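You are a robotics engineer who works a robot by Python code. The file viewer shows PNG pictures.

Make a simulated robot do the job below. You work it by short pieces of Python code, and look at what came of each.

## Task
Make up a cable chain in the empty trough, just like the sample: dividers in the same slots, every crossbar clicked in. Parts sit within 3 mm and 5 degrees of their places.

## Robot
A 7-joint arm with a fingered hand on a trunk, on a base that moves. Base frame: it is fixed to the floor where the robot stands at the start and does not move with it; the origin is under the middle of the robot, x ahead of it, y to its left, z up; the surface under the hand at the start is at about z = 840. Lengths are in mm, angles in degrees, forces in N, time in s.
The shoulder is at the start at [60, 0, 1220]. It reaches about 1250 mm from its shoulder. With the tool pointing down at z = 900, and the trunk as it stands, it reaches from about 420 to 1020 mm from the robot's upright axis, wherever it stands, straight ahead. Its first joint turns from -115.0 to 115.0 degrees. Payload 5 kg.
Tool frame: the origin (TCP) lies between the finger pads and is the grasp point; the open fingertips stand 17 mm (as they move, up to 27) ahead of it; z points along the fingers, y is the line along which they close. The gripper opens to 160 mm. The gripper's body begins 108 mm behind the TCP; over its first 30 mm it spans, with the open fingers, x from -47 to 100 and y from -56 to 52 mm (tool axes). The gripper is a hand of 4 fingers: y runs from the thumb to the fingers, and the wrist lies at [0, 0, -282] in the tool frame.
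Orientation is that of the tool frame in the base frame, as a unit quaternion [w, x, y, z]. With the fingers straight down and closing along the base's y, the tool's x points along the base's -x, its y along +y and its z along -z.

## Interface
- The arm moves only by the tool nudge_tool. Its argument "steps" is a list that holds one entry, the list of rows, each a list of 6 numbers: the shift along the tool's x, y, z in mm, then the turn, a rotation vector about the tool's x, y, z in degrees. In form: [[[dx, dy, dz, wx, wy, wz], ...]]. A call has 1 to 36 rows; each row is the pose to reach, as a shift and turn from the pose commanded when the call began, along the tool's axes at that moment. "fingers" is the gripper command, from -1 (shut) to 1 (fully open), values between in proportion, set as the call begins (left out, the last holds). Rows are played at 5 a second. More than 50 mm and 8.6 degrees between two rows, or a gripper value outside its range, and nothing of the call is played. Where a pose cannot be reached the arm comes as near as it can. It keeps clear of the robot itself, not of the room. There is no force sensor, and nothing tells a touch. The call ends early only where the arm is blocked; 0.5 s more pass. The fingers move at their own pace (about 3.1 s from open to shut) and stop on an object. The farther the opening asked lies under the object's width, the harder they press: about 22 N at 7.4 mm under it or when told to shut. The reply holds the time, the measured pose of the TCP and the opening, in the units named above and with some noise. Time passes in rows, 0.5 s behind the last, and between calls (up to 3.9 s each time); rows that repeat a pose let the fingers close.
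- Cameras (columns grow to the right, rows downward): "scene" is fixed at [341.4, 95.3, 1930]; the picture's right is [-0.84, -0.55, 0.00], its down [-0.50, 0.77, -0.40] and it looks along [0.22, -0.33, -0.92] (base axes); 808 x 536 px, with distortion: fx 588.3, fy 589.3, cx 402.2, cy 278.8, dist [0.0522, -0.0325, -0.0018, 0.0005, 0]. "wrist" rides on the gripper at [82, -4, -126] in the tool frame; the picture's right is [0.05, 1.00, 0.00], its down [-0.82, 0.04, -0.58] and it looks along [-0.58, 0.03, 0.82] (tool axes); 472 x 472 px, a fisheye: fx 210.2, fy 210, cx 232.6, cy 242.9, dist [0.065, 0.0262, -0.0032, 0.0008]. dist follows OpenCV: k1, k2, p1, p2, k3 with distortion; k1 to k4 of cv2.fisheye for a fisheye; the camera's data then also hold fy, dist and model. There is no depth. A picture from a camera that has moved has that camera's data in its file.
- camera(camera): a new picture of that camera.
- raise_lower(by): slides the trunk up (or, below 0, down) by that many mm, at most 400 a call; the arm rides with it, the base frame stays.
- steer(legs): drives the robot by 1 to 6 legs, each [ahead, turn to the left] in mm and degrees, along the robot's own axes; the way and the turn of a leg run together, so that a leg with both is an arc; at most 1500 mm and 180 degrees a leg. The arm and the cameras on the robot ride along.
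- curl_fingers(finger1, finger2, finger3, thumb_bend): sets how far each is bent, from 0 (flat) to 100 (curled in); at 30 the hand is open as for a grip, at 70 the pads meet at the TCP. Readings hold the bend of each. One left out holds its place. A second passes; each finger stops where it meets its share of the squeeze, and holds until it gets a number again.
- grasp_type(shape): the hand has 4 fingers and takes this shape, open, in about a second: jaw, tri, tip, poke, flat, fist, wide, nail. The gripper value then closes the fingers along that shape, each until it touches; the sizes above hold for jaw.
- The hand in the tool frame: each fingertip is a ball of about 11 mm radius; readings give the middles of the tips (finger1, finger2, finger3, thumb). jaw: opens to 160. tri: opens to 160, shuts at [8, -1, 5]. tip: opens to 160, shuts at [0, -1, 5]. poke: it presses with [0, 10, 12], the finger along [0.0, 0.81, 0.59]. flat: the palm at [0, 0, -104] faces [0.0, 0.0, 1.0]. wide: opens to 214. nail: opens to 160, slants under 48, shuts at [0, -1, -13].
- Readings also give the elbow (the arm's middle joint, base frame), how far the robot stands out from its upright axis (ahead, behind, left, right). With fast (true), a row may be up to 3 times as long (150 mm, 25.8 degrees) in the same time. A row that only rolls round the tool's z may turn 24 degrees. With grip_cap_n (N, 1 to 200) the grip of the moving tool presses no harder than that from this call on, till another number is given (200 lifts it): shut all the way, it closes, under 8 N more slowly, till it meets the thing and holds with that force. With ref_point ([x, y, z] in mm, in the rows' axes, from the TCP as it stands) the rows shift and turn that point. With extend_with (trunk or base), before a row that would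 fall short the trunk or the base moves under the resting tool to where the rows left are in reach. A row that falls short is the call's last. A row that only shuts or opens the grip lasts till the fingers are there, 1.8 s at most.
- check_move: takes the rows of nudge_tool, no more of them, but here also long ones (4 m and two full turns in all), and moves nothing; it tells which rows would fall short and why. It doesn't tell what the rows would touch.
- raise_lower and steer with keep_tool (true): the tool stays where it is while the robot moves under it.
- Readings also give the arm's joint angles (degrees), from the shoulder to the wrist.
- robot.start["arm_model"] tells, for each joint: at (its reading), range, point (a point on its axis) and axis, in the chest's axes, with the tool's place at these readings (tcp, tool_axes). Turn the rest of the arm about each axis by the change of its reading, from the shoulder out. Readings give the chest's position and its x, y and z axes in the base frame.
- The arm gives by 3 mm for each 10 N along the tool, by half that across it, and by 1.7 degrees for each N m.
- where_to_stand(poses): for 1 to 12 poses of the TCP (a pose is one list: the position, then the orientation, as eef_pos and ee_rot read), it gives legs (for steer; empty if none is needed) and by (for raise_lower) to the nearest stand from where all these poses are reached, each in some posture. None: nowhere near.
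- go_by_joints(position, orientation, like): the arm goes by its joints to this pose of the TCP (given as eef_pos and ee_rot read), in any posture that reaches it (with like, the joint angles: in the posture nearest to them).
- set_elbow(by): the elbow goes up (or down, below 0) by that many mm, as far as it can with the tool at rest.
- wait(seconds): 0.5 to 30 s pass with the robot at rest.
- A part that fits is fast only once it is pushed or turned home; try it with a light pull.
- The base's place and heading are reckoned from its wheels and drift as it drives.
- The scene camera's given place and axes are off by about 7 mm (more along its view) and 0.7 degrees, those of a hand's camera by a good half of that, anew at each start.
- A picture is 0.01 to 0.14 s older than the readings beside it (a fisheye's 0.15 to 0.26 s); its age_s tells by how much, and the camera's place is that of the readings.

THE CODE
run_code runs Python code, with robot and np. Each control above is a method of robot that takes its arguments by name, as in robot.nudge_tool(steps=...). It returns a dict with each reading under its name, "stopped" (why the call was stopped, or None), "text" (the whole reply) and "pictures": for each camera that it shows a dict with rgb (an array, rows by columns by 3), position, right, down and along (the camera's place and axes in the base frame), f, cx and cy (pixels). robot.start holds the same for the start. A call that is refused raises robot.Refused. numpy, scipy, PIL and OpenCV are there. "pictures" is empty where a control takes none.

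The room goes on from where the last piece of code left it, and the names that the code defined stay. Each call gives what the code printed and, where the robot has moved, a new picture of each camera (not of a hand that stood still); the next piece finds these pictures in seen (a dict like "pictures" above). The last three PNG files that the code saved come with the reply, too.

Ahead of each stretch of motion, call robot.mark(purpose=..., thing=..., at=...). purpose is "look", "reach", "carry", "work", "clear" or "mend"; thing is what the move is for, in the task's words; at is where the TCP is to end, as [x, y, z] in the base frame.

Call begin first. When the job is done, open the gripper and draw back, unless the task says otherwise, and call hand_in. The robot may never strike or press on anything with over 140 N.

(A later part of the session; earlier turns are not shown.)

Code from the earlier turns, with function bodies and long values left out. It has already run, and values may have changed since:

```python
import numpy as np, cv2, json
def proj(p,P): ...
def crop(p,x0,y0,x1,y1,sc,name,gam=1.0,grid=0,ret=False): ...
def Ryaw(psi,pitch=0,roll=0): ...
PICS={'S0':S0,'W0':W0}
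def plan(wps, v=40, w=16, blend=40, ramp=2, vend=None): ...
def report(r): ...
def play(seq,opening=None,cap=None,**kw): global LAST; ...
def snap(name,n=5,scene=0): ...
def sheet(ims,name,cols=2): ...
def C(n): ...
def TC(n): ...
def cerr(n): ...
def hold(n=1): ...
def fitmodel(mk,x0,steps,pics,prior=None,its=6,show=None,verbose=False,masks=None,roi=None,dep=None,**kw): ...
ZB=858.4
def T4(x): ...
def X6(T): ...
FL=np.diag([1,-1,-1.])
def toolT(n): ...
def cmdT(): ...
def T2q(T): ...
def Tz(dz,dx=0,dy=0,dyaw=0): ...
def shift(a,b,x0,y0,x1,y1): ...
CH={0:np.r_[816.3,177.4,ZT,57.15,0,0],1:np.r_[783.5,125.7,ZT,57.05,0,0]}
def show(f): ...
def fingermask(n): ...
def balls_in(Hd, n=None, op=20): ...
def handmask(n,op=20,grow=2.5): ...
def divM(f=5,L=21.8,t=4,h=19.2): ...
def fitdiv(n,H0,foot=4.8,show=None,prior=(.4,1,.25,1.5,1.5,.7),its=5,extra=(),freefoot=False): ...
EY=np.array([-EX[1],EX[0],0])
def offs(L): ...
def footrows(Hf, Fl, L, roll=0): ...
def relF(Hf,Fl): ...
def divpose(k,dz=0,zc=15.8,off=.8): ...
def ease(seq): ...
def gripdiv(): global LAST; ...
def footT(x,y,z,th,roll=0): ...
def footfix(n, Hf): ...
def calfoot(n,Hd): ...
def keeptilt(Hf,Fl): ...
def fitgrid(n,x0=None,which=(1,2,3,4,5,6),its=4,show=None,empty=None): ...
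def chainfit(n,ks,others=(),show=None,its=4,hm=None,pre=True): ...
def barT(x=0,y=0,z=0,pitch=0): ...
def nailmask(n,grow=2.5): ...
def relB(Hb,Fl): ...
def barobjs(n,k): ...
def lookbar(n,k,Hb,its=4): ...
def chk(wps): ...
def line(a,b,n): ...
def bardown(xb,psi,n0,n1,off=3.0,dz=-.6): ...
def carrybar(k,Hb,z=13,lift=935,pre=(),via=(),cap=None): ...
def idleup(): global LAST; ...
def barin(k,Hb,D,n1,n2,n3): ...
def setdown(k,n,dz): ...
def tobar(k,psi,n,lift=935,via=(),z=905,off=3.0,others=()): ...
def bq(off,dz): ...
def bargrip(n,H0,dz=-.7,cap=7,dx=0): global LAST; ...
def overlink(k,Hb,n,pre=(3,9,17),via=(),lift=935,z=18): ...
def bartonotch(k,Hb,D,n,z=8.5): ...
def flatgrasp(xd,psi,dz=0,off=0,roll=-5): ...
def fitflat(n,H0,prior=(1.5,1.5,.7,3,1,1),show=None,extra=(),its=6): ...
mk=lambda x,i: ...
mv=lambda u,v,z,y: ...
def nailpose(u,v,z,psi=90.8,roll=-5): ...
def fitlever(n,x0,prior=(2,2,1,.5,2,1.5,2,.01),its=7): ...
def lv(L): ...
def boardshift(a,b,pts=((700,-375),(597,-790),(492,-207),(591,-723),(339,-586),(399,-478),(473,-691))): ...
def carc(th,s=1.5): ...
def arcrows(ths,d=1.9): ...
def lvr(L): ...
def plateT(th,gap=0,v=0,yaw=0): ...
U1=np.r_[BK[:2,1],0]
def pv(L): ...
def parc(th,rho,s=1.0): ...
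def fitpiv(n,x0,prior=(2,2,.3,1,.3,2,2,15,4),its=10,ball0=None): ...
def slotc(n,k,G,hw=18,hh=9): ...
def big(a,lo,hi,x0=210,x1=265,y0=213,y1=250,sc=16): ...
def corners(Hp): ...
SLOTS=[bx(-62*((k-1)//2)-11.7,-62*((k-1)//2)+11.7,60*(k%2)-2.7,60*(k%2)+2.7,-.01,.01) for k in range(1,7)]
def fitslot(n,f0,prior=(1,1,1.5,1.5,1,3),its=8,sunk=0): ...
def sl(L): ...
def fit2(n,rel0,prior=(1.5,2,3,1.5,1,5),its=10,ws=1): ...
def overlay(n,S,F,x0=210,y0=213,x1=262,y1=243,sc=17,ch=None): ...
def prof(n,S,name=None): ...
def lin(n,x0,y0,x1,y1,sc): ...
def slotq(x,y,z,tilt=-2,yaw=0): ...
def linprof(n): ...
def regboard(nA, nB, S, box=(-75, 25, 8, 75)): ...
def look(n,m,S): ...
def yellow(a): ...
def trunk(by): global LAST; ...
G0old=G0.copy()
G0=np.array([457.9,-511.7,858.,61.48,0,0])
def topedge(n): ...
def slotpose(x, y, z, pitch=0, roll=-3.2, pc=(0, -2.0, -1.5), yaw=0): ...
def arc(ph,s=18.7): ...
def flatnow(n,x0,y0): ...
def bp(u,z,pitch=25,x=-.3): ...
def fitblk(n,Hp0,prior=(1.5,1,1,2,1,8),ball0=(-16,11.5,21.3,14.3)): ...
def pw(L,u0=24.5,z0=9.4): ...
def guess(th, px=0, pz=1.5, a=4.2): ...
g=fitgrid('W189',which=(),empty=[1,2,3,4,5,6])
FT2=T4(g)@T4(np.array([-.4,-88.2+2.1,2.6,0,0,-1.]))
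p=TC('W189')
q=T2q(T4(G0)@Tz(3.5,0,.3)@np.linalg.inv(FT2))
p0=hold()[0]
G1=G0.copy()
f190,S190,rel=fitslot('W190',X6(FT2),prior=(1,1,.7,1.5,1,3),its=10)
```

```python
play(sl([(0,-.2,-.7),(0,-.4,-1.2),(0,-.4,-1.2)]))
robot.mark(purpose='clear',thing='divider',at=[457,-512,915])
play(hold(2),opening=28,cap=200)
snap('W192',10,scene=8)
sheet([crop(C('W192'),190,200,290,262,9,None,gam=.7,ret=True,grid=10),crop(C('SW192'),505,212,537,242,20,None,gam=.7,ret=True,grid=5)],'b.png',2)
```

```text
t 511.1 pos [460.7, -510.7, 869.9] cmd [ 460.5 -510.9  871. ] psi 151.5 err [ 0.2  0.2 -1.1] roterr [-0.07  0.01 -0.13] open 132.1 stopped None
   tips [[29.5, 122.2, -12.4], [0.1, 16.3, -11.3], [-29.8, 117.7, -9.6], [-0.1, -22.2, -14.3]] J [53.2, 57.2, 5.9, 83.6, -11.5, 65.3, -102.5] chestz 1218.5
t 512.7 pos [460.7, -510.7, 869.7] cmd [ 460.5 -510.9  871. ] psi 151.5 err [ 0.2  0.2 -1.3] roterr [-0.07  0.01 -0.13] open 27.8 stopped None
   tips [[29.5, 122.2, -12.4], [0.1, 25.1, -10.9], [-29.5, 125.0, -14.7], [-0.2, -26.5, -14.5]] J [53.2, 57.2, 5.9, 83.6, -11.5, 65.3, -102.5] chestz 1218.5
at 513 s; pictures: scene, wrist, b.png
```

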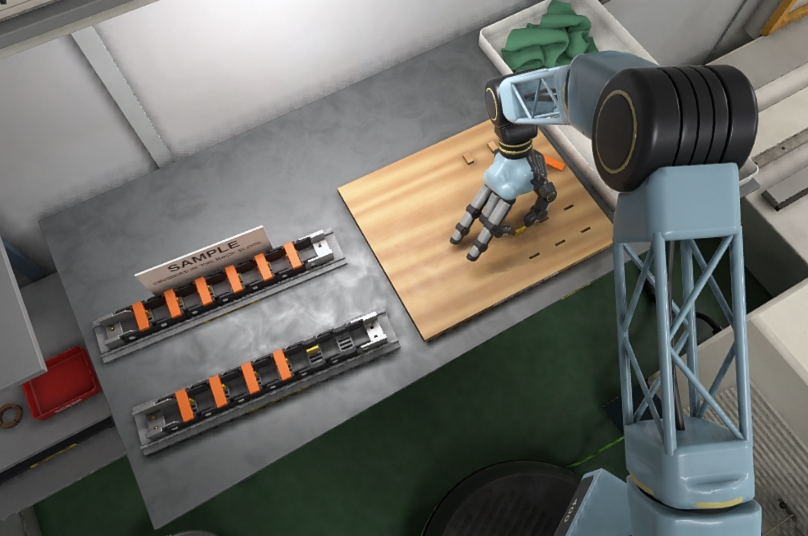

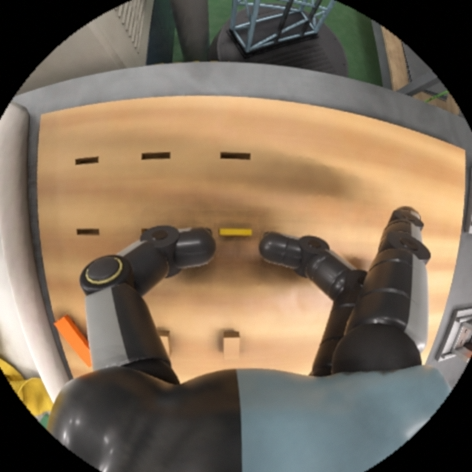

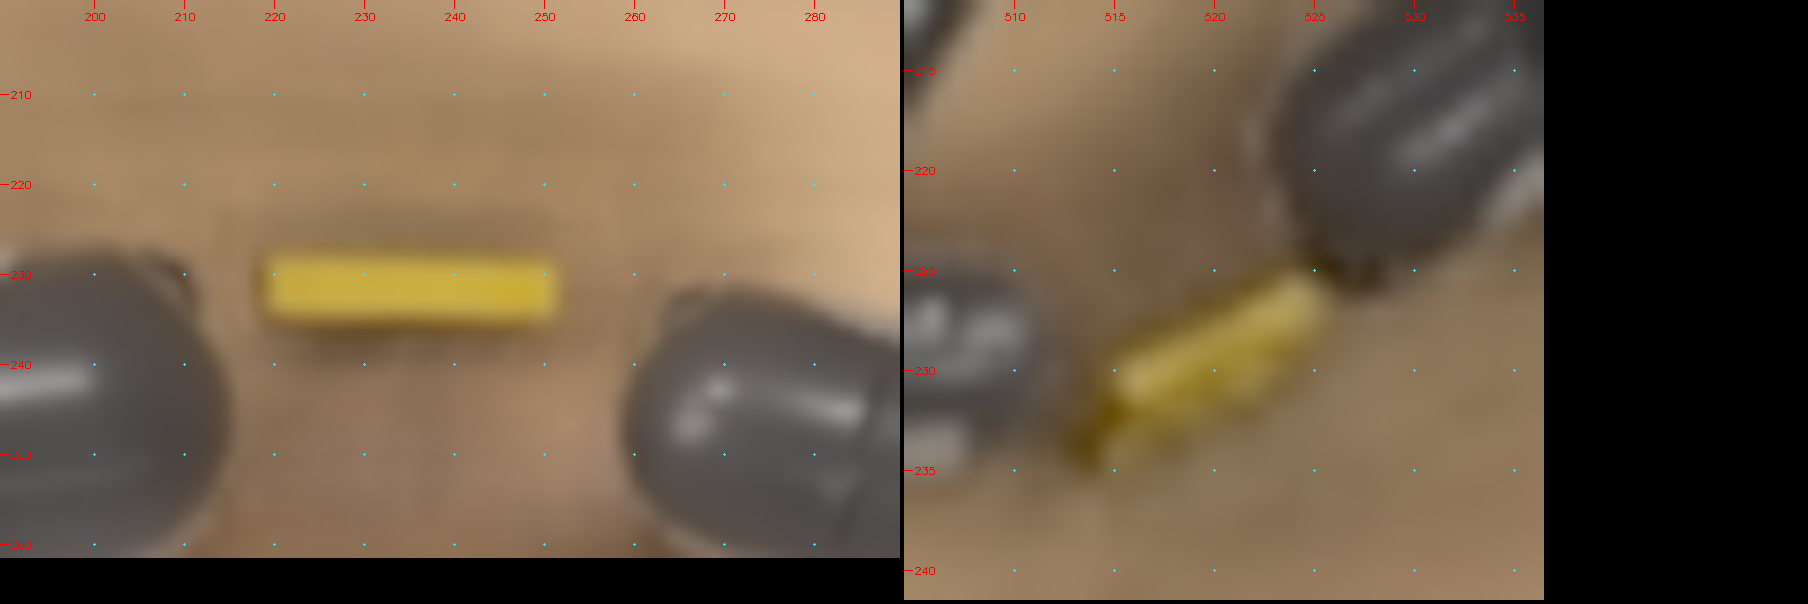

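```python
def leanpose(lean,dz=0,dy=0,dx=0):
    # standard divider grip, turned about the foot by the lean (top toward the robot)
    q=divpose(2,0); T=np.eye(4); T[:3,:3]=Ryaw(*q[3:6])@FL; T[:3,3]=q[:3]
    G=T4(G0); M=G@Tz(-4.7,dx,dy)@T4(np.array([0,0,0,0,0,-lean]))@Tz(4.7+dz)@np.linalg.inv(G); return T2q(M@T)
q=leanpose(6.5,19); q[:3]-=np.array([.3,.8,-.3]); b=q.copy(); b[2]=913; print(q.round(1))
p0=hold()[0]; a=p0+[0,0,24,0,-6,0]
play(plan([a,b],v=25,blend=[12],ramp=2))
LAST=robot.grasp_type(shape='tip'); report(LAST)
robot.mark(purpose='reach',thing='divider',at=[round(float(g)) for g in leanpose(6.5)[:3]])
play([b+(q-b)*s for s in (.1,.35,.65,.9,1)],opening=28,cap=200)
if LAST['opening']>29.5: play(hold(2))
snap('W193',12); cerr('W193')
def fitlean(n,r0,prior=(.5,.7,.2,1,.5,4)):
    p=TC(n); sh=[]; far=[SLOTS[i] for i in (0,2,3,4,5)]; m=fingermask(n)|handmask(n,26,1)
    g,sd,rms=fitmodel(lambda x,i:[(far,x)],X6(np.linalg.inv(toolT(n))@T4(G0)),[.3,.3,.4,.25,.4,.4],[p],prior=[2,2,1,1,.3,.3],its=5,sig=.75,masks=[m])
    mk=lambda x,i:[([SLOTS[1]],g),(divM(0),X6(T4(g)@T4(x)))]
    x,sd,rms=fitmodel(mk,r0,[.3,.3,.4,1,1,1.5],[p],prior=list(prior),its=8,show=sh,sig=.75,masks=[m])
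    H=X6(T4(g)@T4(x)); print(n,'divider in slot',x.round(2),sd.round(2),rms,'in tool',H.round(2),'top',(T4(H)@[0,0,19.2,1])[:3].round(2),'balls',balls_in(H).tolist())
    sheet(sh+[crop(C(n),200,195,275,262,10,None,gam=.8,ret=True,grid=10)],'a.png',1); return x,H
r193,H193=fitlean('W193',np.array([0,.6,0,0,0,-6.5]))
```

```text
[ 452.3 -509.4  897.7  151.5  -10.5   -4.5]
t 514.6 pos [451.8, -508.9, 912.3] cmd [ 452.3 -509.4  913. ] psi 151.5 err [-0.5  0.5 -0.7] roterr [ 0.02 -0.1   0.04] open 27.9 stopped None
   tips [[29.5, 122.2, -12.4], [0.1, 25.1, -10.9], [-29.5, 125.0, -14.7], [-0.2, -26.5, -14.5]] J [69.8, 40.8, 17.1, 112.5, -6.0, 20.8, -113.9] chestz 1218.5
t 515.5 pos [451.5, -509.2, 912.2] cmd [ 452.3 -509.4  913. ] psi 151.5 err [-0.8  0.2 -0.8] roterr [-0.1  -0.07 -0.06] open 158.6 stopped None
   tips [[29.5, 122.2, -12.4], [-0.1, 90.0, 5.6], [-29.5, 125.0, -14.7], [0.6, -88.7, 5.8]] J [70.0, 40.9, 17.2, 112.5, -6.0, 20.8, -113.9] chestz 1218.5
t 517.0 pos [453.7, -509.2, 897.0] cmd [ 452.3 -509.4  897.7] psi 151.5 err [ 1.4  0.2 -0.7] roterr [-0.11 -0.18  0.05] open 91.5 stopped None
   tips [[29.6, 121.2, -11.1], [-0.5, 48.5, 7.0], [-29.5, 125.0, -14.7], [0.1, -63.1, 3.6]] J [69.6, 42.4, 16.7, 112.3, -6.4, 19.5, -113.8] chestz 1218.5
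t 517.9 pos [453.6, -509.0, 897.2] cmd [ 452.3 -509.4  897.7] psi 151.5 err [ 1.3  0.4 -0.5] roterr [-0.11 -0.18  0.05] open 36.3 stopped None
   tips [[29.6, 121.2, -11.1], [0.2, 25.4, 6.9], [-29.5, 125.0, -14.7], [-0.2, -36.4, 4.9]] J [69.6, 42.4, 16.8, 112.3, -6.4, 19.5, -113.8] chestz 1218.5
W193 est-cmd [ 1.23  0.5  -0.42] cam [ 1.1  0.6 -0.3] read [ 1.3  0.4 -0.5] rot(world) [-0.07 -0.27 -0.06]
W193 divider in slot [ 0.07  0.76 -0.02  0.    0.17 -5.5 ] [0.14 0.2  0.18 0.49 0.41 0.47] [3.28] in tool [  1.67   3.   -39.55 -89.94   4.93   5.18] top [ -0.07   1.35 -20.5 ] balls [[20.76, 1.48, 35.08], [-22.72, 1.44, 34.13]]
at 518 s; pictures: scene, wrist, a.png
```

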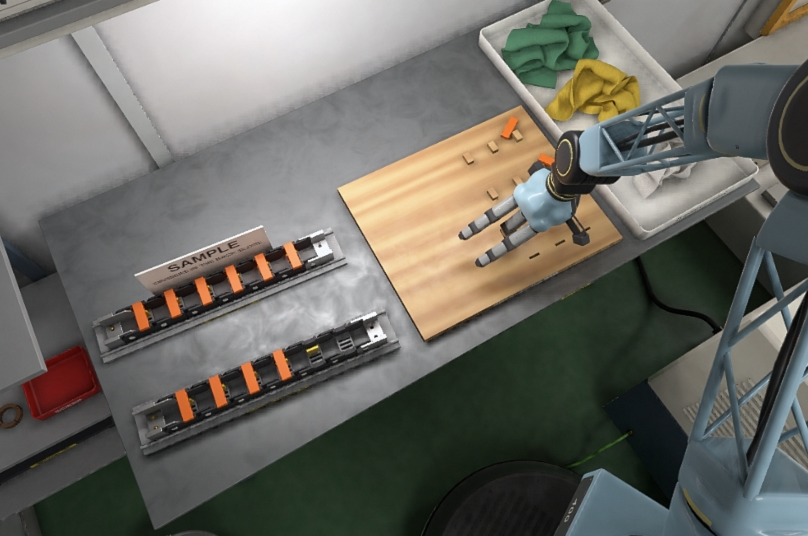

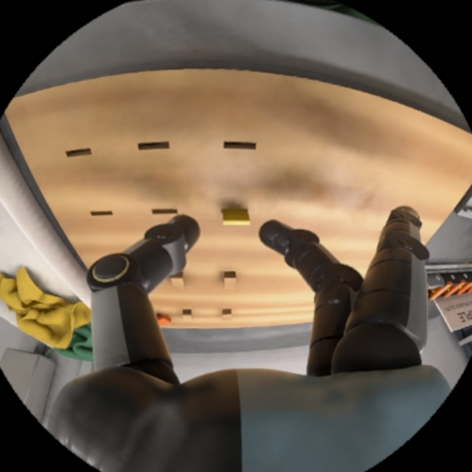

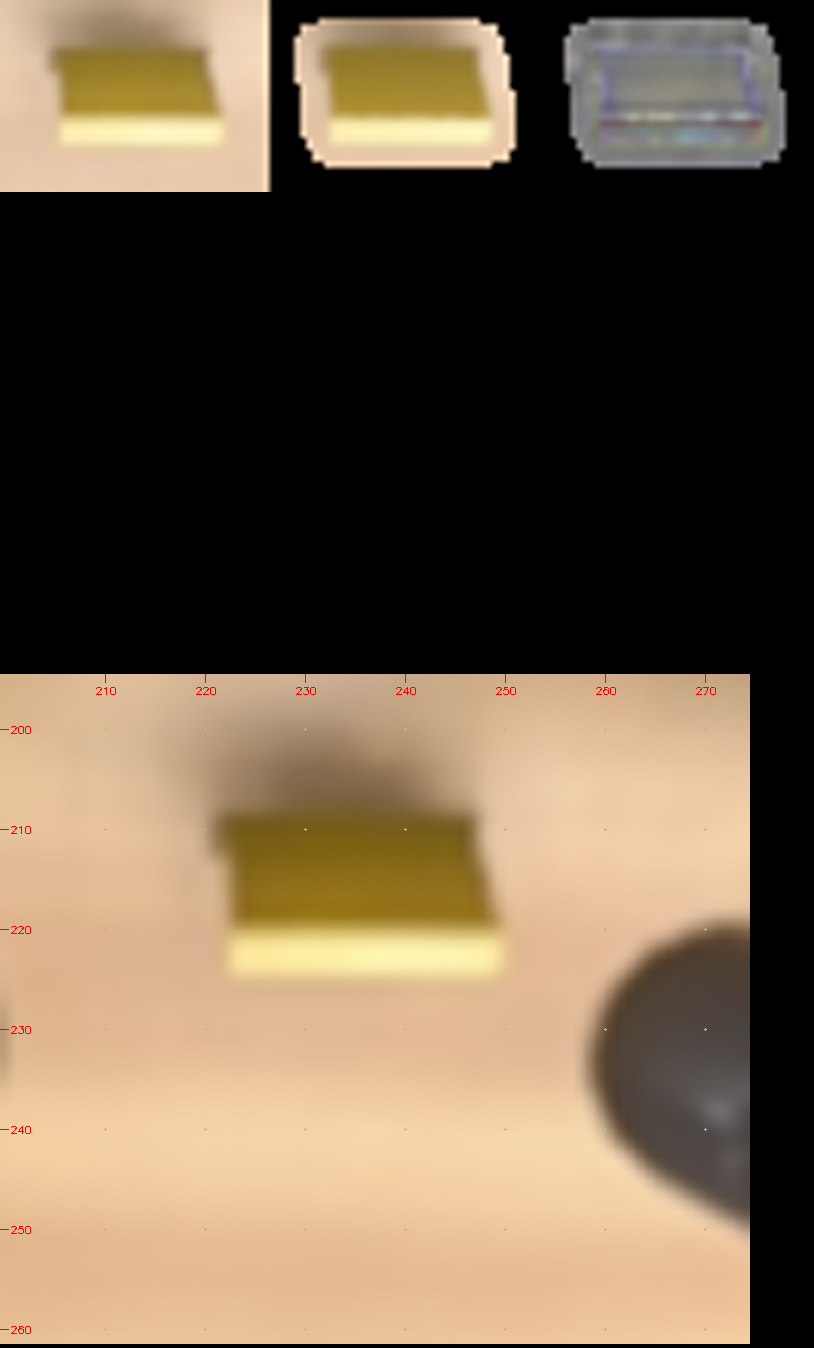

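```python
ims=[]
for n in ('W51','W66','W67','W75','W82','W90','W97','W68','W76','W83','W91','W52'):
    im=crop(C(n),205,210,270,255,7,None,gam=.7,ret=True,grid=10); cv2.putText(im,n,(200,35),0,.6,(255,0,0),2); ims.append(im); r=PICS[n]['read']; print(n,topedge(n),r['fingertips'][1],r['fingertips'][3],r['bend'])
sheet(ims,'a.png',4)
G0_=G0.copy(); G0=G0old.copy()
for n,k,wh,em in (('W65',4,(1,3,4,5,6),[2]),('W74',6,(1,3,5,6),[2,4]),('W81',1,(1,3,5),[2,4,6]),('W89',3,(3,5),[1,2,4,6]),('W96',5,(5,),[1,2,3,4,6])):
    import io,contextlib
    with contextlib.redirect_stdout(io.StringIO()): x=fitgrid(n,which=wh,empty=em)
    H=X6(T4(x)@Tz(0,-62*((k-1)//2),60*(k%2))); print(n,H.round(2),balls_in(H).tolist())
G0=G0_
```

```text
W51 (np.float64(235.4), np.float64(239.56)) [0.7, 18.6, 5.3] [-0.1, -20.6, 3.4] [2.0, 66.0, 8.0, 65.0]
W66 (np.float64(233.79), np.float64(237.57)) [0.0, 24.4, 5.6] [0.5, -26.8, 4.4] [3.0, 63.0, 4.0, 63.0]
W67 (np.float64(251.47), np.float64(260.37)) [0.3, 18.0, 4.5] [-0.7, -21.5, 2.6] [3.0, 67.0, 5.0, 65.0]
W75 (np.float64(235.09), np.float64(238.86)) [-0.3, 17.8, 5.6] [0.3, -20.0, 3.3] [3.0, 66.0, 0.0, 65.0]
W82 (np.float64(235.73), np.float64(239.79)) [-0.5, 18.6, 4.8] [0.4, -20.8, 2.6] [0.0, 67.0, 2.0, 65.0]
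W90 (np.float64(234.83), np.float64(238.76)) [0.3, 17.9, 6.1] [0.1, -19.8, 3.1] [6.0, 66.0, 6.0, 65.0]
W97 (np.float64(235.41), np.float64(239.48)) [-0.4, 17.8, 7.0] [0.0, -20.7, 4.4] [0.0, 66.0, 2.0, 65.0]
W68 (np.float64(236.38), np.float64(240.28)) [0.3, 18.0, 4.5] [-0.7, -21.5, 2.6] [2.0, 67.0, 5.0, 65.0]
W76 (np.float64(235.41), np.float64(239.51)) [-0.3, 17.8, 5.6] [0.3, -20.0, 3.3] [3.0, 67.0, 0.0, 65.0]
W83 (np.float64(236.15), np.float64(239.9)) [-0.5, 18.6, 4.8] [0.4, -20.8, 2.6] [0.0, 67.0, 2.0, 65.0]
W91 (np.float64(235.16), np.float64(238.93)) [0.3, 17.9, 6.1] [0.1, -19.8, 3.1] [4.0, 66.0, 4.0, 65.0]
W52 (np.float64(235.92), np.float64(239.18)) [0.7, 18.6, 5.3] [-0.1, -20.6, 3.4] [1.0, 66.0, 8.0, 65.0]
W65 [  2.13  -0.05 -21.18 -89.87   4.62   4.45] [[19.39, -0.9, 16.52], [-24.1, -0.86, 15.81]]
W74 [  0.61   0.06 -21.6  -89.68   4.56   4.29] [[19.49, 0.53, 16.81], [-24.0, 0.72, 16.14]]
W81 [ -0.35   0.5  -21.85 -89.89   4.47   4.  ] [[19.93, 1.49, 17.0], [-23.55, 1.54, 16.4]]
W89 [  0.2    1.66 -21.71 -89.68   4.75   4.19] [[21.01, 0.92, 17.08], [-22.47, 1.11, 16.27]]
W96 [  0.22   0.61 -21.77 -89.66   4.94   4.45] [[19.91, 0.98, 17.12], [-23.57, 1.16, 16.16]]
at 518 s; pictures: a.png
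```

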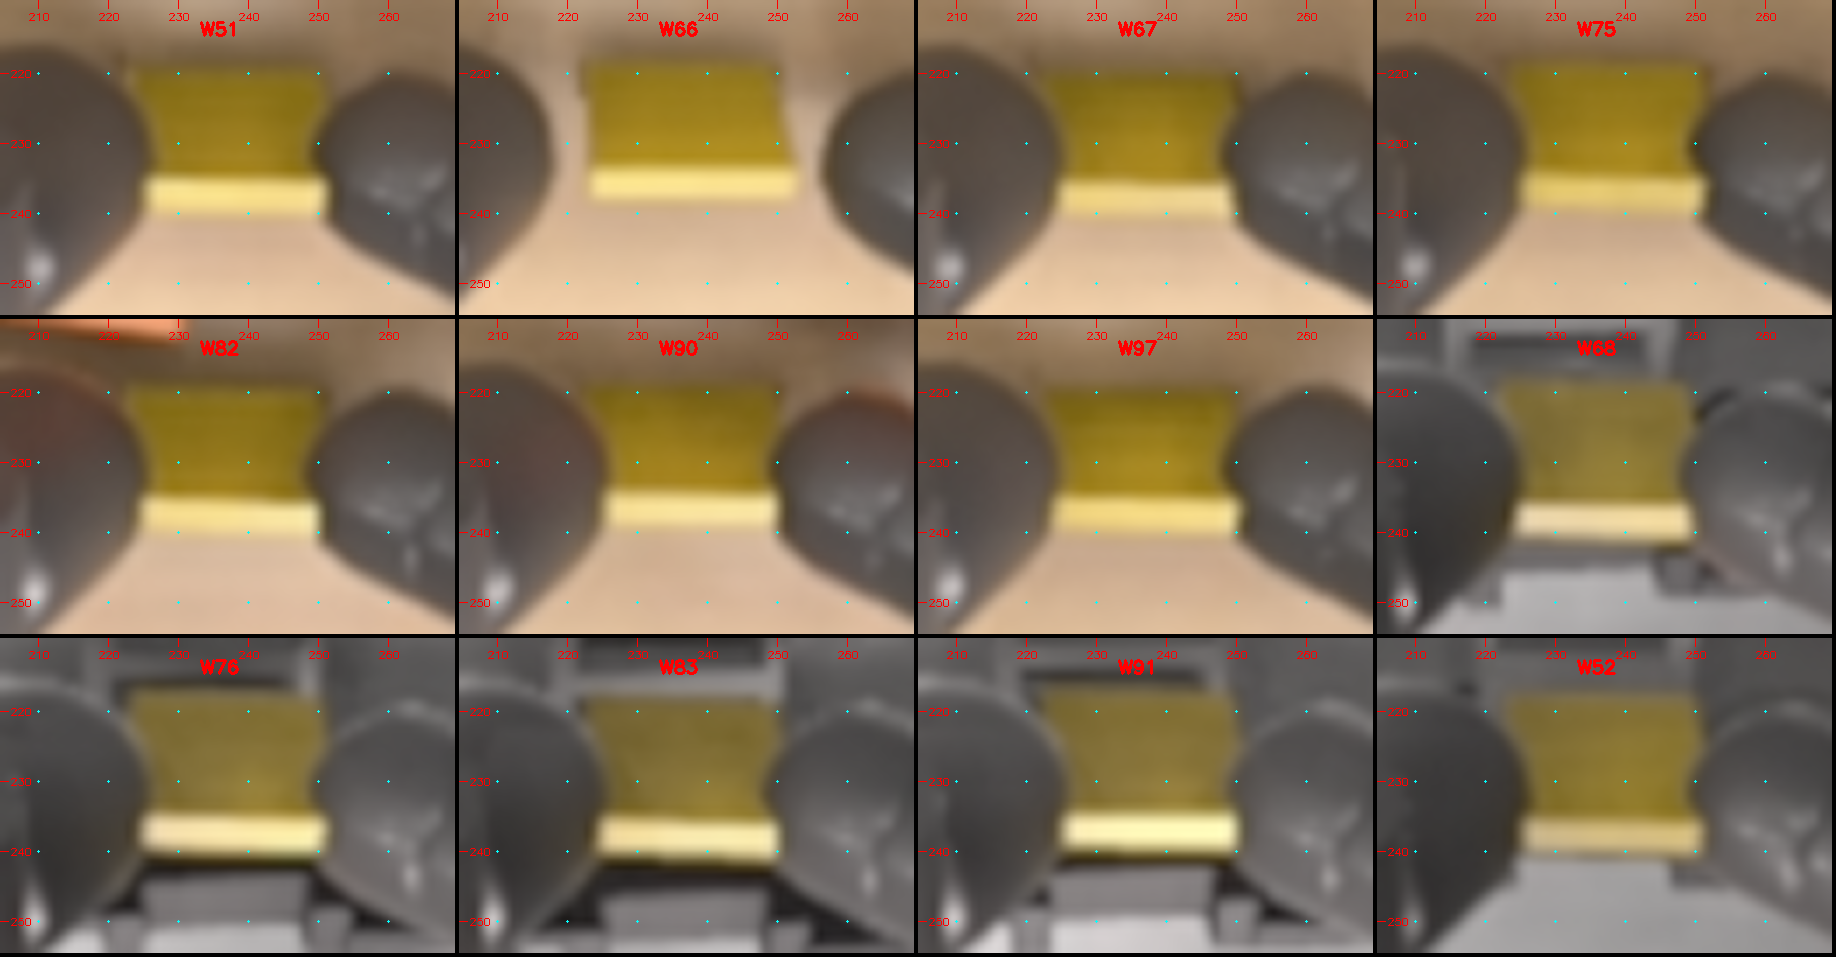

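```python
Hw=np.array([.9,.8,-21.4,-89.9,4.7,4.5])
qd=T2q(cmdT()@T4(H193)@np.linalg.inv(T4(Hw))); q0=hold()[0]; print((qd-q0).round(2))
play([q0+(qd-q0)*np.array([a,a,b,a,a,a]) for a,b in ((.3,.2),(.65,.55),(.92,.88),(1,1),(1,1),(1,1))])
snap('W194',12); cerr('W194')
r194,H194=fitlean('W194',r193,prior=(.3,.3,.2,1,.5,1)); print(topedge('W194'))
```

```text
[  2.16  -1.95 -18.06  -0.04   0.68   0.22]
t 519.3 pos [456.0, -512.0, 880.4] cmd [ 454.4 -511.3  879.6] psi 151.4 err [ 1.6 -0.7  0.8] roterr [ 0.07 -0.12 -0.08] open 28.2 stopped None
   tips [[29.6, 123.7, -15.2], [0.8, 24.4, 6.4], [-29.5, 125.0, -14.7], [0.9, -27.6, 4.1]] J [68.2, 44.2, 15.4, 111.2, -7.1, 19.0, -112.9] chestz 1218.5
W194 est-cmd [0.56 0.51 0.48] cam [-0.4  1.7  0.2] read [ 1.6 -0.7  0.8] rot(world) [-0.22 -0.1  -0.04]
W194 divider in slot [ 0.16  0.71  0.02  0.13  0.13 -6.2 ] [0.14 0.17 0.17 0.47 0.39 0.44] [3.21] in tool [  1.4    0.72 -22.41 -89.89   4.4    4.05] top [ 0.04 -0.75 -3.31] balls [[20.13, -0.19, 17.66], [-23.36, -0.14, 17.12]]
(np.float64(231.79), np.float64(236.07))
at 519 s; pictures: scene, wrist, a.png
```

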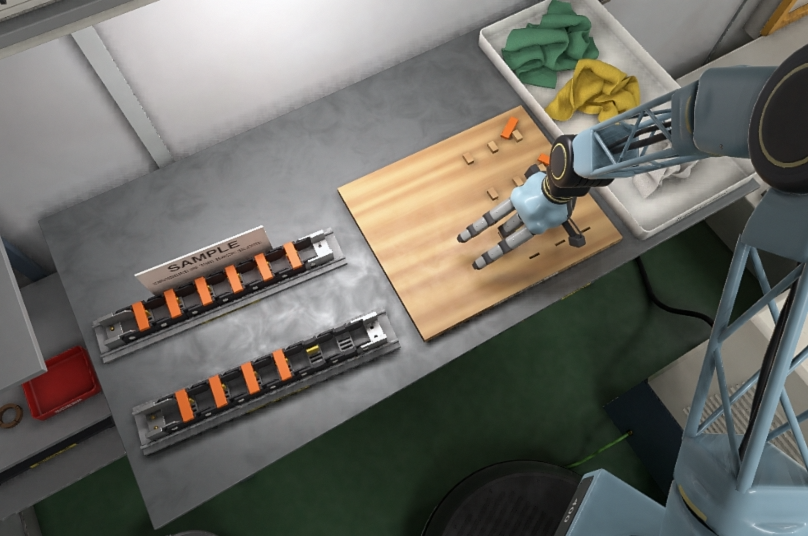

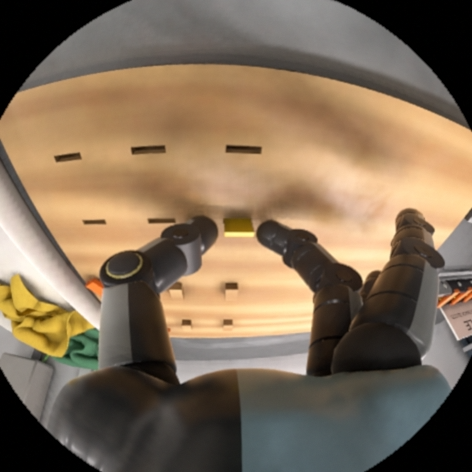

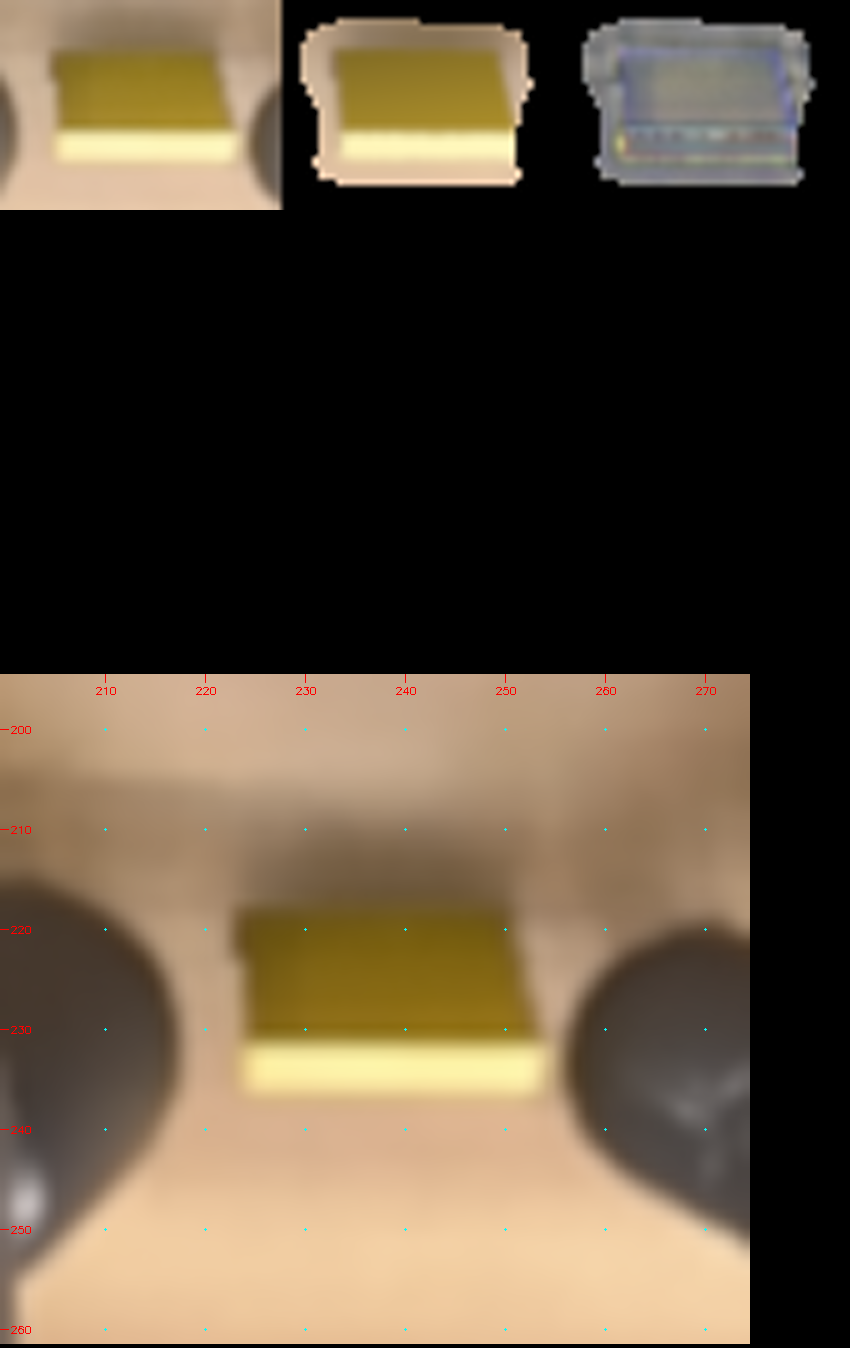

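```python
play(sl([(0,.3,-.7),(0,.35,-1.05),(0,.35,-1.05)]))
gripdiv()
snap('W195',12)
def ballgap(n):
    im=(np.clip(PICS[n]['rgb'],0,255)/255)**2.2; Y=(im[...,0]+im[...,1]-2*im[...,2]); out=[]
    for r in range(228,236):
        pr=Y[r]; hi=np.median(pr[230:244]); L=237; R=237
        while pr[L]>hi/2: L-=1
        while pr[R]>hi/2: R+=1
        out.append((R-(hi/2-pr[R])/(pr[R-1]-pr[R]))-(L+(hi/2-pr[L])/(pr[L+1]-pr[L])))
    return round(float(np.mean(sorted(out)[:4])),2)
for n in ('W51','W67','W75','W82','W90','W97','W195'): print(n,ballgap(n))
print(topedge('W195'))
ims=[]
for n in ('W195','W90','W97'):
    im=crop(C(n),205,210,270,255,9,None,gam=.7,ret=True,grid=10); cv2.putText(im,n,(200,35),0,.6,(255,0,0),2); ims.append(im)
sheet(ims,'a.png',3)
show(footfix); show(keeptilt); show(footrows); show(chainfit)
```

```text
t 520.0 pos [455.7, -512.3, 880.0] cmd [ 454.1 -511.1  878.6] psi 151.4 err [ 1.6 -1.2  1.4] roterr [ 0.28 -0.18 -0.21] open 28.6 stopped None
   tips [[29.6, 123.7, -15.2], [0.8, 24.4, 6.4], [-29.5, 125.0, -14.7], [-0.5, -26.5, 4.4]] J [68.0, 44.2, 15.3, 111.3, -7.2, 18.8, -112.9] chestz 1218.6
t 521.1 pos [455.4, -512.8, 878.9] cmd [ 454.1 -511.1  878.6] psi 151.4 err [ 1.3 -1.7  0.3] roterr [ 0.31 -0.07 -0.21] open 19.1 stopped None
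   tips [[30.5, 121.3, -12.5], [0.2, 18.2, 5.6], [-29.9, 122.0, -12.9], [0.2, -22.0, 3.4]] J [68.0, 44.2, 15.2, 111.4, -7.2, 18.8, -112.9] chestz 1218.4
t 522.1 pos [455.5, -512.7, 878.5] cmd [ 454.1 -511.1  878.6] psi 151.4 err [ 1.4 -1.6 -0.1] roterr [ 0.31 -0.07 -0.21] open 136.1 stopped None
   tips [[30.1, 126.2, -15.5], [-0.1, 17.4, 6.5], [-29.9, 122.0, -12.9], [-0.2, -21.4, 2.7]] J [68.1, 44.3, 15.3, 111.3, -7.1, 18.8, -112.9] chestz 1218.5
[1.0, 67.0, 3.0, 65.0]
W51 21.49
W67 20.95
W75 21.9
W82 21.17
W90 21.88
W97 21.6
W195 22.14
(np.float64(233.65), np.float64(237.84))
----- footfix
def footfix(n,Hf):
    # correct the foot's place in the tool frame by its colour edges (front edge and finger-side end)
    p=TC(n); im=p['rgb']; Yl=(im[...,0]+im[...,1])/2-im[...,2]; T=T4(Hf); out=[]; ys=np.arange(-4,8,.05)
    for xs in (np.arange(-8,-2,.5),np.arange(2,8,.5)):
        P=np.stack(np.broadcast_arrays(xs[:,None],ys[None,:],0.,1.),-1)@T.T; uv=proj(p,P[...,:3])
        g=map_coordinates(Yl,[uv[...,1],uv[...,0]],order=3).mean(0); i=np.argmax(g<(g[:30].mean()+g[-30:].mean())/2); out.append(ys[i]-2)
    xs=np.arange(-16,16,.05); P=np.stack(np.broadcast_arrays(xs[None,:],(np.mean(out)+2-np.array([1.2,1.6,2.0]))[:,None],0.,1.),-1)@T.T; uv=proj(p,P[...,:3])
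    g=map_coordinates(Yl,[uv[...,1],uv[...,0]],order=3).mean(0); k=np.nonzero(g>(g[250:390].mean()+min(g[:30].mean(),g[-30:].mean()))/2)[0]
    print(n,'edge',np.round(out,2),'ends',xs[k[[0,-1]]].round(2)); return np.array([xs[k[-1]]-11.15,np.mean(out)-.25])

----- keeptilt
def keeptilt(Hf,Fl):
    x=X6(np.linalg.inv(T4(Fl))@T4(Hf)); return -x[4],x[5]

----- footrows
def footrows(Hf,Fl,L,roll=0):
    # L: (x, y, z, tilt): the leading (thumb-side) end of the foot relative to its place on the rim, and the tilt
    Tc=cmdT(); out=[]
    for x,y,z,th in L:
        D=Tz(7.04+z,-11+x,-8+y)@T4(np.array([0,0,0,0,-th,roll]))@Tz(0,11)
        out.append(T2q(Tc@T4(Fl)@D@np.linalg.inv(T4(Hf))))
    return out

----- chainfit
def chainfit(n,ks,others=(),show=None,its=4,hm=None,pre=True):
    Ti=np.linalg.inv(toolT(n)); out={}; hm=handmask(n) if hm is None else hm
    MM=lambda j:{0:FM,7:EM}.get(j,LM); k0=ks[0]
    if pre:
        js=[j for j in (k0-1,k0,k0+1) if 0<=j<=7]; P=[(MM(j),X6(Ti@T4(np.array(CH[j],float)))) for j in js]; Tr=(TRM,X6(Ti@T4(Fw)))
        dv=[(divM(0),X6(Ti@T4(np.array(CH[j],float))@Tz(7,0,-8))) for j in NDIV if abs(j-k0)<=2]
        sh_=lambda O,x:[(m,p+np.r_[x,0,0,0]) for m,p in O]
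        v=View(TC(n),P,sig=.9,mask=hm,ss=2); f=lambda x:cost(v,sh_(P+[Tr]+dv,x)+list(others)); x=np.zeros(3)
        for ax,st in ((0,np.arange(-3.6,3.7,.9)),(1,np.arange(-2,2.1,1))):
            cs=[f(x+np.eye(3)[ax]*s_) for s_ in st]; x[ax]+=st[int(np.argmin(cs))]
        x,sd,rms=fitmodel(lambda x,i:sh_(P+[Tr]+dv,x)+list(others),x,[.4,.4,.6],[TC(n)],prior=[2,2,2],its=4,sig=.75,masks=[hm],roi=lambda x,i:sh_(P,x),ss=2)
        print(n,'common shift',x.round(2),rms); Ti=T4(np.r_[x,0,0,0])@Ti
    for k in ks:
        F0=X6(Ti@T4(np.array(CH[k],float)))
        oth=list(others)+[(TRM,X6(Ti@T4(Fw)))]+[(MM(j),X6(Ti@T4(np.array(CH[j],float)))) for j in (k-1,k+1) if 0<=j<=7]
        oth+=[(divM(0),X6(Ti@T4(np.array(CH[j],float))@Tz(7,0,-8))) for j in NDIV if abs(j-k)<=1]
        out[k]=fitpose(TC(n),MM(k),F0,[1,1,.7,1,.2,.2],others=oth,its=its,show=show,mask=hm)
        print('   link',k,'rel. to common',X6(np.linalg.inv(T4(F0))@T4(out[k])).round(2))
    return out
at 522 s; pictures: scene, wrist, a.png
```

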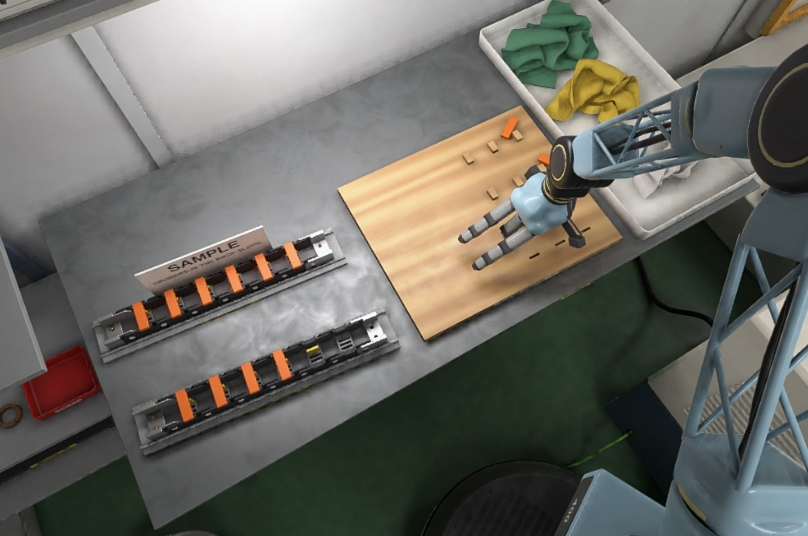

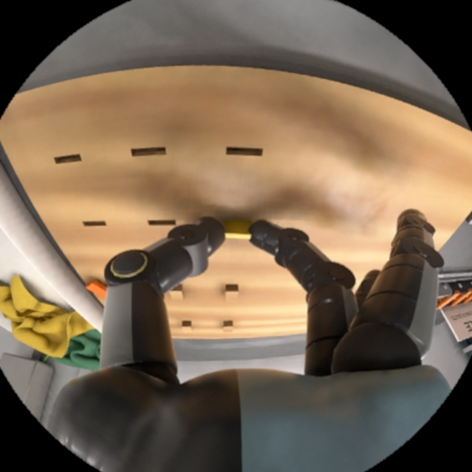

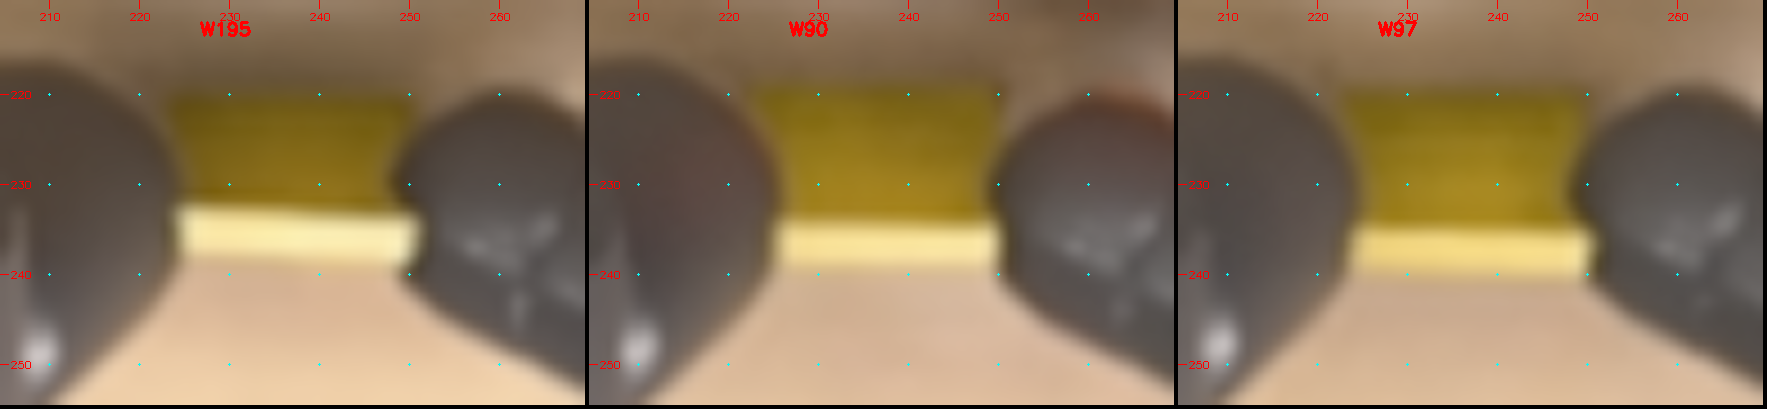

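```python
r195,H195=fitlean('W195',r194+[0,0,.7,0,0,0],prior=(.5,.4,.5,2,.7,2))
Hd=H195.copy(); Hf=X6(T4(Hd)@Tz(-3.9,-.2,-.4))
robot.mark(purpose='carry',thing='divider',at=[622,-132,876])
play(sl([(0,.3,3),(0,.7,7),(0,1,10),(0,1,10)]))
snap('W196',10); robot.wait(seconds=1.5); snap('W197',10)
print(topedge('W196'),topedge('W197'),shift(PICS['W196'],PICS['W197'],222,230,256,246))
ims=[]
for n in ('W195','W196','W197'):
    im=crop(C(n),205,210,270,255,9,None,gam=.7,ret=True,grid=10); cv2.putText(im,n,(200,35),0,.6,(255,0,0),2); ims.append(im)
sheet(ims,'b.png',3)
```

```text
W195 divider in slot [ 0.21  1.09  0.41 -3.21 -0.18 -7.27] [0.28 0.25 0.33 0.67 0.55 0.69] [4.12] in tool [  0.8    0.02 -20.08 -93.22   4.34   2.52] top [-0.12 -1.38 -0.96] balls [[19.64, 1.03, 15.18], [-23.78, -1.43, 14.8]]
t 523.1 pos [454.4, -510.4, 887.4] cmd [ 453.2 -510.7  888.6] psi 151.4 err [ 1.2  0.3 -1.2] roterr [-0.04 -0.1  -0.07] open 136.2 stopped None
   tips [[30.1, 126.2, -15.5], [-0.1, 17.4, 6.5], [-29.9, 122.0, -12.9], [-0.2, -21.4, 2.7]] J [68.6, 43.4, 15.9, 111.7, -6.9, 19.5, -113.0] chestz 1218.4
(np.float64(233.64), np.float64(237.67)) (np.float64(233.67), np.float64(237.63)) [-0.02  0.02]
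at 525 s; pictures: scene, wrist, a.png, b.png
```

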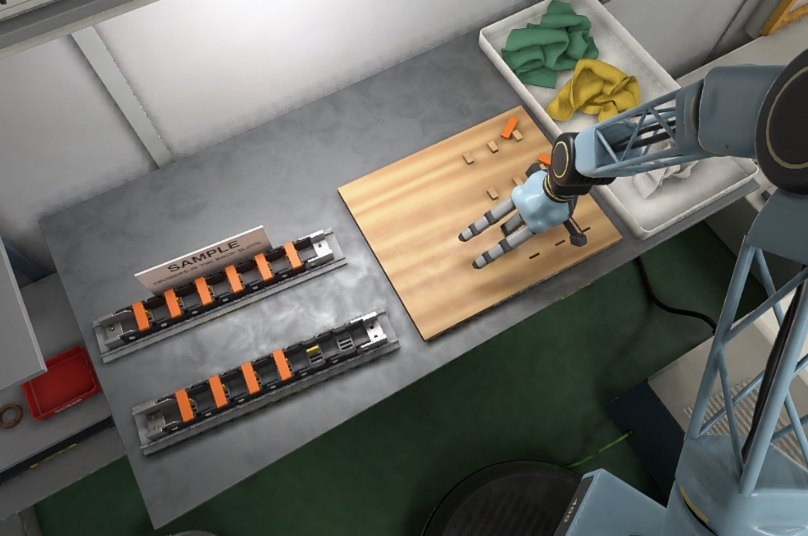

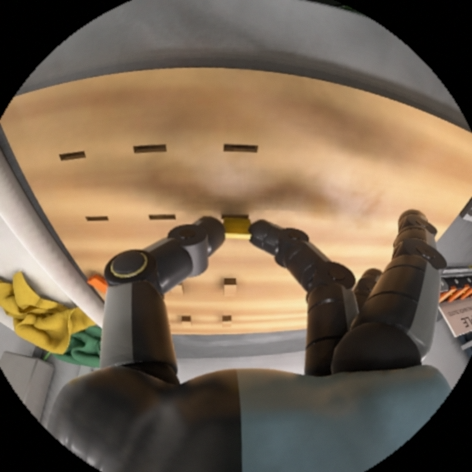

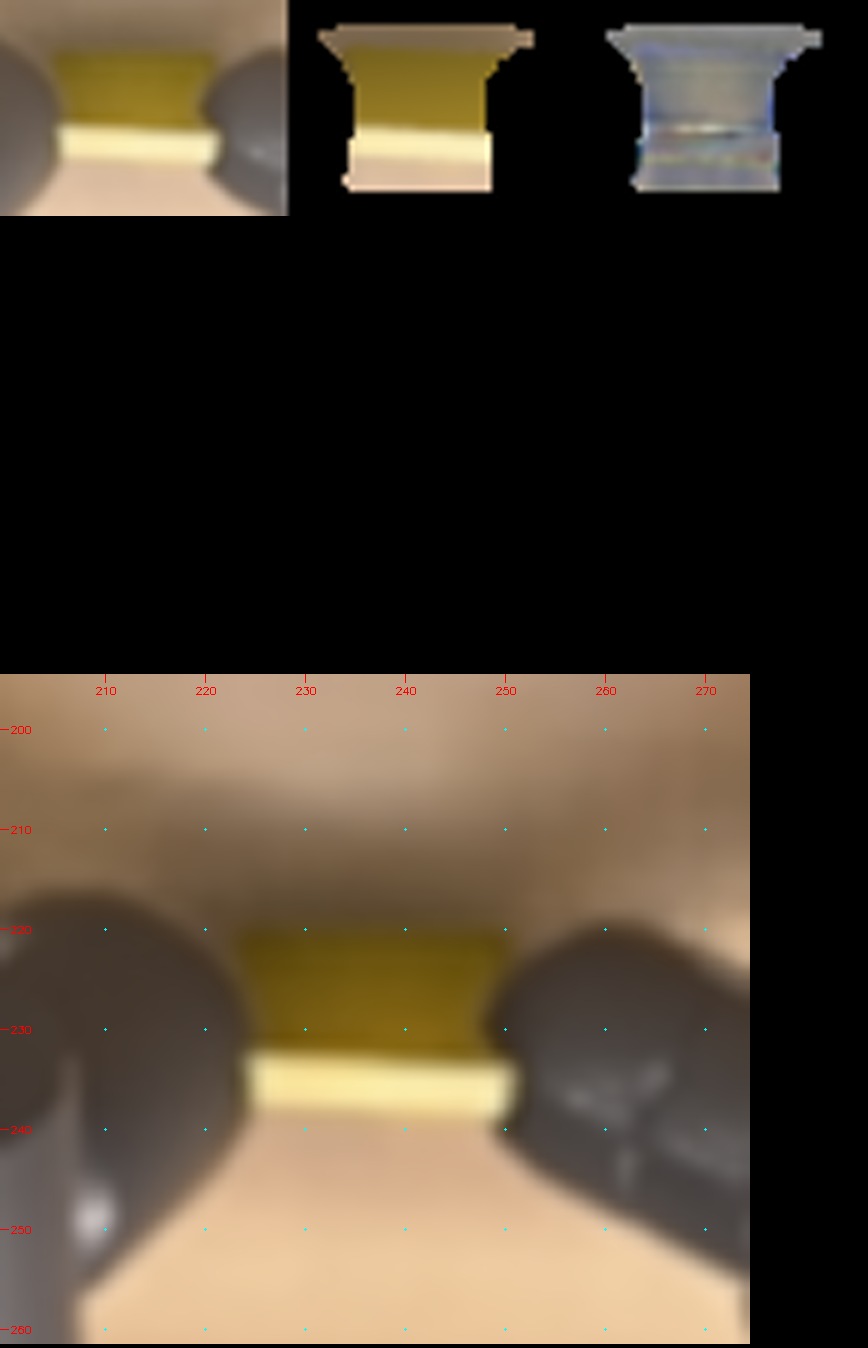

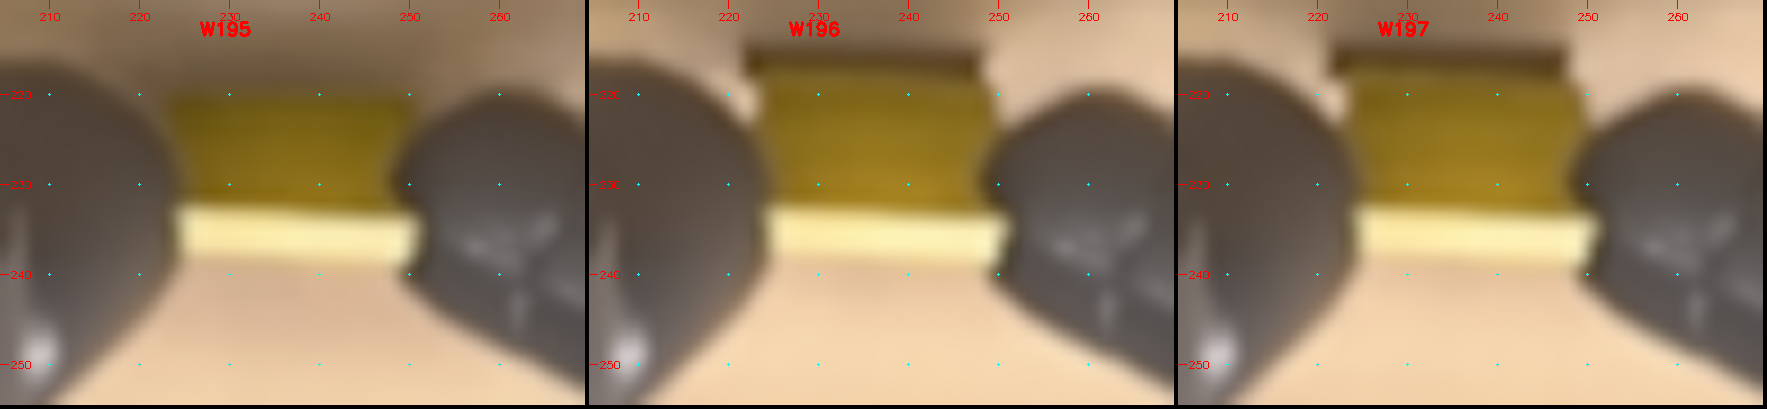

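```python
Hd=np.array([.8,.5,-20.3,-92.4,4.5,3.4])
sh=[]; Hs=fitdiv('W197',Hd,foot=3.9,its=6,prior=(.8,.4,.2,1,.5,1),show=sh); Hf=calfoot('W197',Hd); print(Hf.round(2))
Hd[3]=.5*(Hd[3]+Hs[3]); Hf[3]=Hd[3]
kl=6; Tl=T4(np.array(CH[kl],float)); q=T2q(Tl@footT(1,0,4.6,4)@np.linalg.inv(T4(Hf))); q[:3]-=np.array([.3,2.0,-.5]); print(q.round(1),PICS['W91']['cmd']['p'].round(1),PICS['W91']['cmd']['psi'],PICS['W91']['cmd']['pitch'],PICS['W91']['cmd']['roll'])
a=hold()[0].copy(); a[2]=925; b=q.copy(); b[2]=930; b[:3]+=1.5*EY
play(ease(plan([a,b,q],v=32,blend=[20,20],ramp=3)))
snap('W198',12); cerr('W198')
Hs=fitdiv('W198',Hd,foot=3.9,its=4,prior=(.8,.4,.2,1,.5,.5))
o=chainfit('W198',(6,5),others=[(divM(3.9),Hs)])
Hf=calfoot('W198',Hd); print(Hf.round(2)); relF(Hf,o[6]); print(topedge('W198'))
sheet([crop(C(n),180,185,300,260,7,None,gam=.5,ret=True) for n in ('W198','W91')],'a.png',2)
```

```text
W197 divider [  0.87   1.24 -19.86 -93.4    4.28   2.45] [0.21 0.17 0.15 0.45 0.44 0.58] balls [-17.8  -6.3  20.3  -3.4] foot 3.9 [8.91]
W197 edge [-1.25 -2.  ] ends [-11.2  11.6]
[ -0.63   0.77 -24.29 -92.4    4.5    3.4 ]
[ 621.9 -131.7  887.9  149.3   -3.8   -8.3] [655.3 -81.5 888. ] 147.49590722969307 -4.362103775515568 -8.680131731152503
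t 528.8 pos [623.2, -132.4, 888.3] cmd [ 621.9 -131.7  887.9] psi 149.3 err [ 1.3 -0.7  0.4] roterr [-0.02 -0.06 -0.5 ] open 136.2 stopped None
   tips [[30.1, 126.2, -15.5], [-0.1, 17.4, 6.5], [-29.9, 122.0, -12.9], [-0.2, -21.4, 2.7]] J [25.2, 39.0, 10.3, 120.8, 3.1, 15.0, -80.4] chestz 1218.3
W198 est-cmd [1.05 1.14 0.67] cam [0.8 3.  0.9] read [ 1.3 -0.7  0.4] rot(world) [-0.06 -0.17  0.37]
W198 divider [  0.42   0.63 -20.26 -93.52   4.6    2.77] [0.17 0.27 0.18 0.45 0.44 0.39] balls [-17.9  -6.6  20.8  -1.6] foot 3.9 [8.16]
W198 common shift [-0.89  1.4   0.3 ] [13.51]
fit [  8.61   4.34 -36.73 -92.8    8.51   3.79] sd [0.16 0.09 0.22 0.09 0.16 0.13] rms 6.15 0.158
   link 6 rel. to common [-0.08  0.02 -0.01  0.23 -0.03  0.21]
fit [  5.91 -54.81 -44.76 -92.91   8.56   3.67] sd [0.2  0.2  0.42 0.16 0.17 0.16] rms 5.58 0.122
   link 5 rel. to common [-0.24 -0.08  0.83 -0.19  0.01  0.1 ]
W198 edge [-0.95 -1.05] ends [-11.55  11.15]
[  0.02   1.2  -24.22 -92.9    4.5    3.4 ]
foot [ 1.67  0.45  6.4   0.17 -4.01 -0.39] lead end [1.7  0.42 5.63]
(np.float64(233.85), np.float64(238.19))
at 529 s; pictures: scene, wrist, a.png
```

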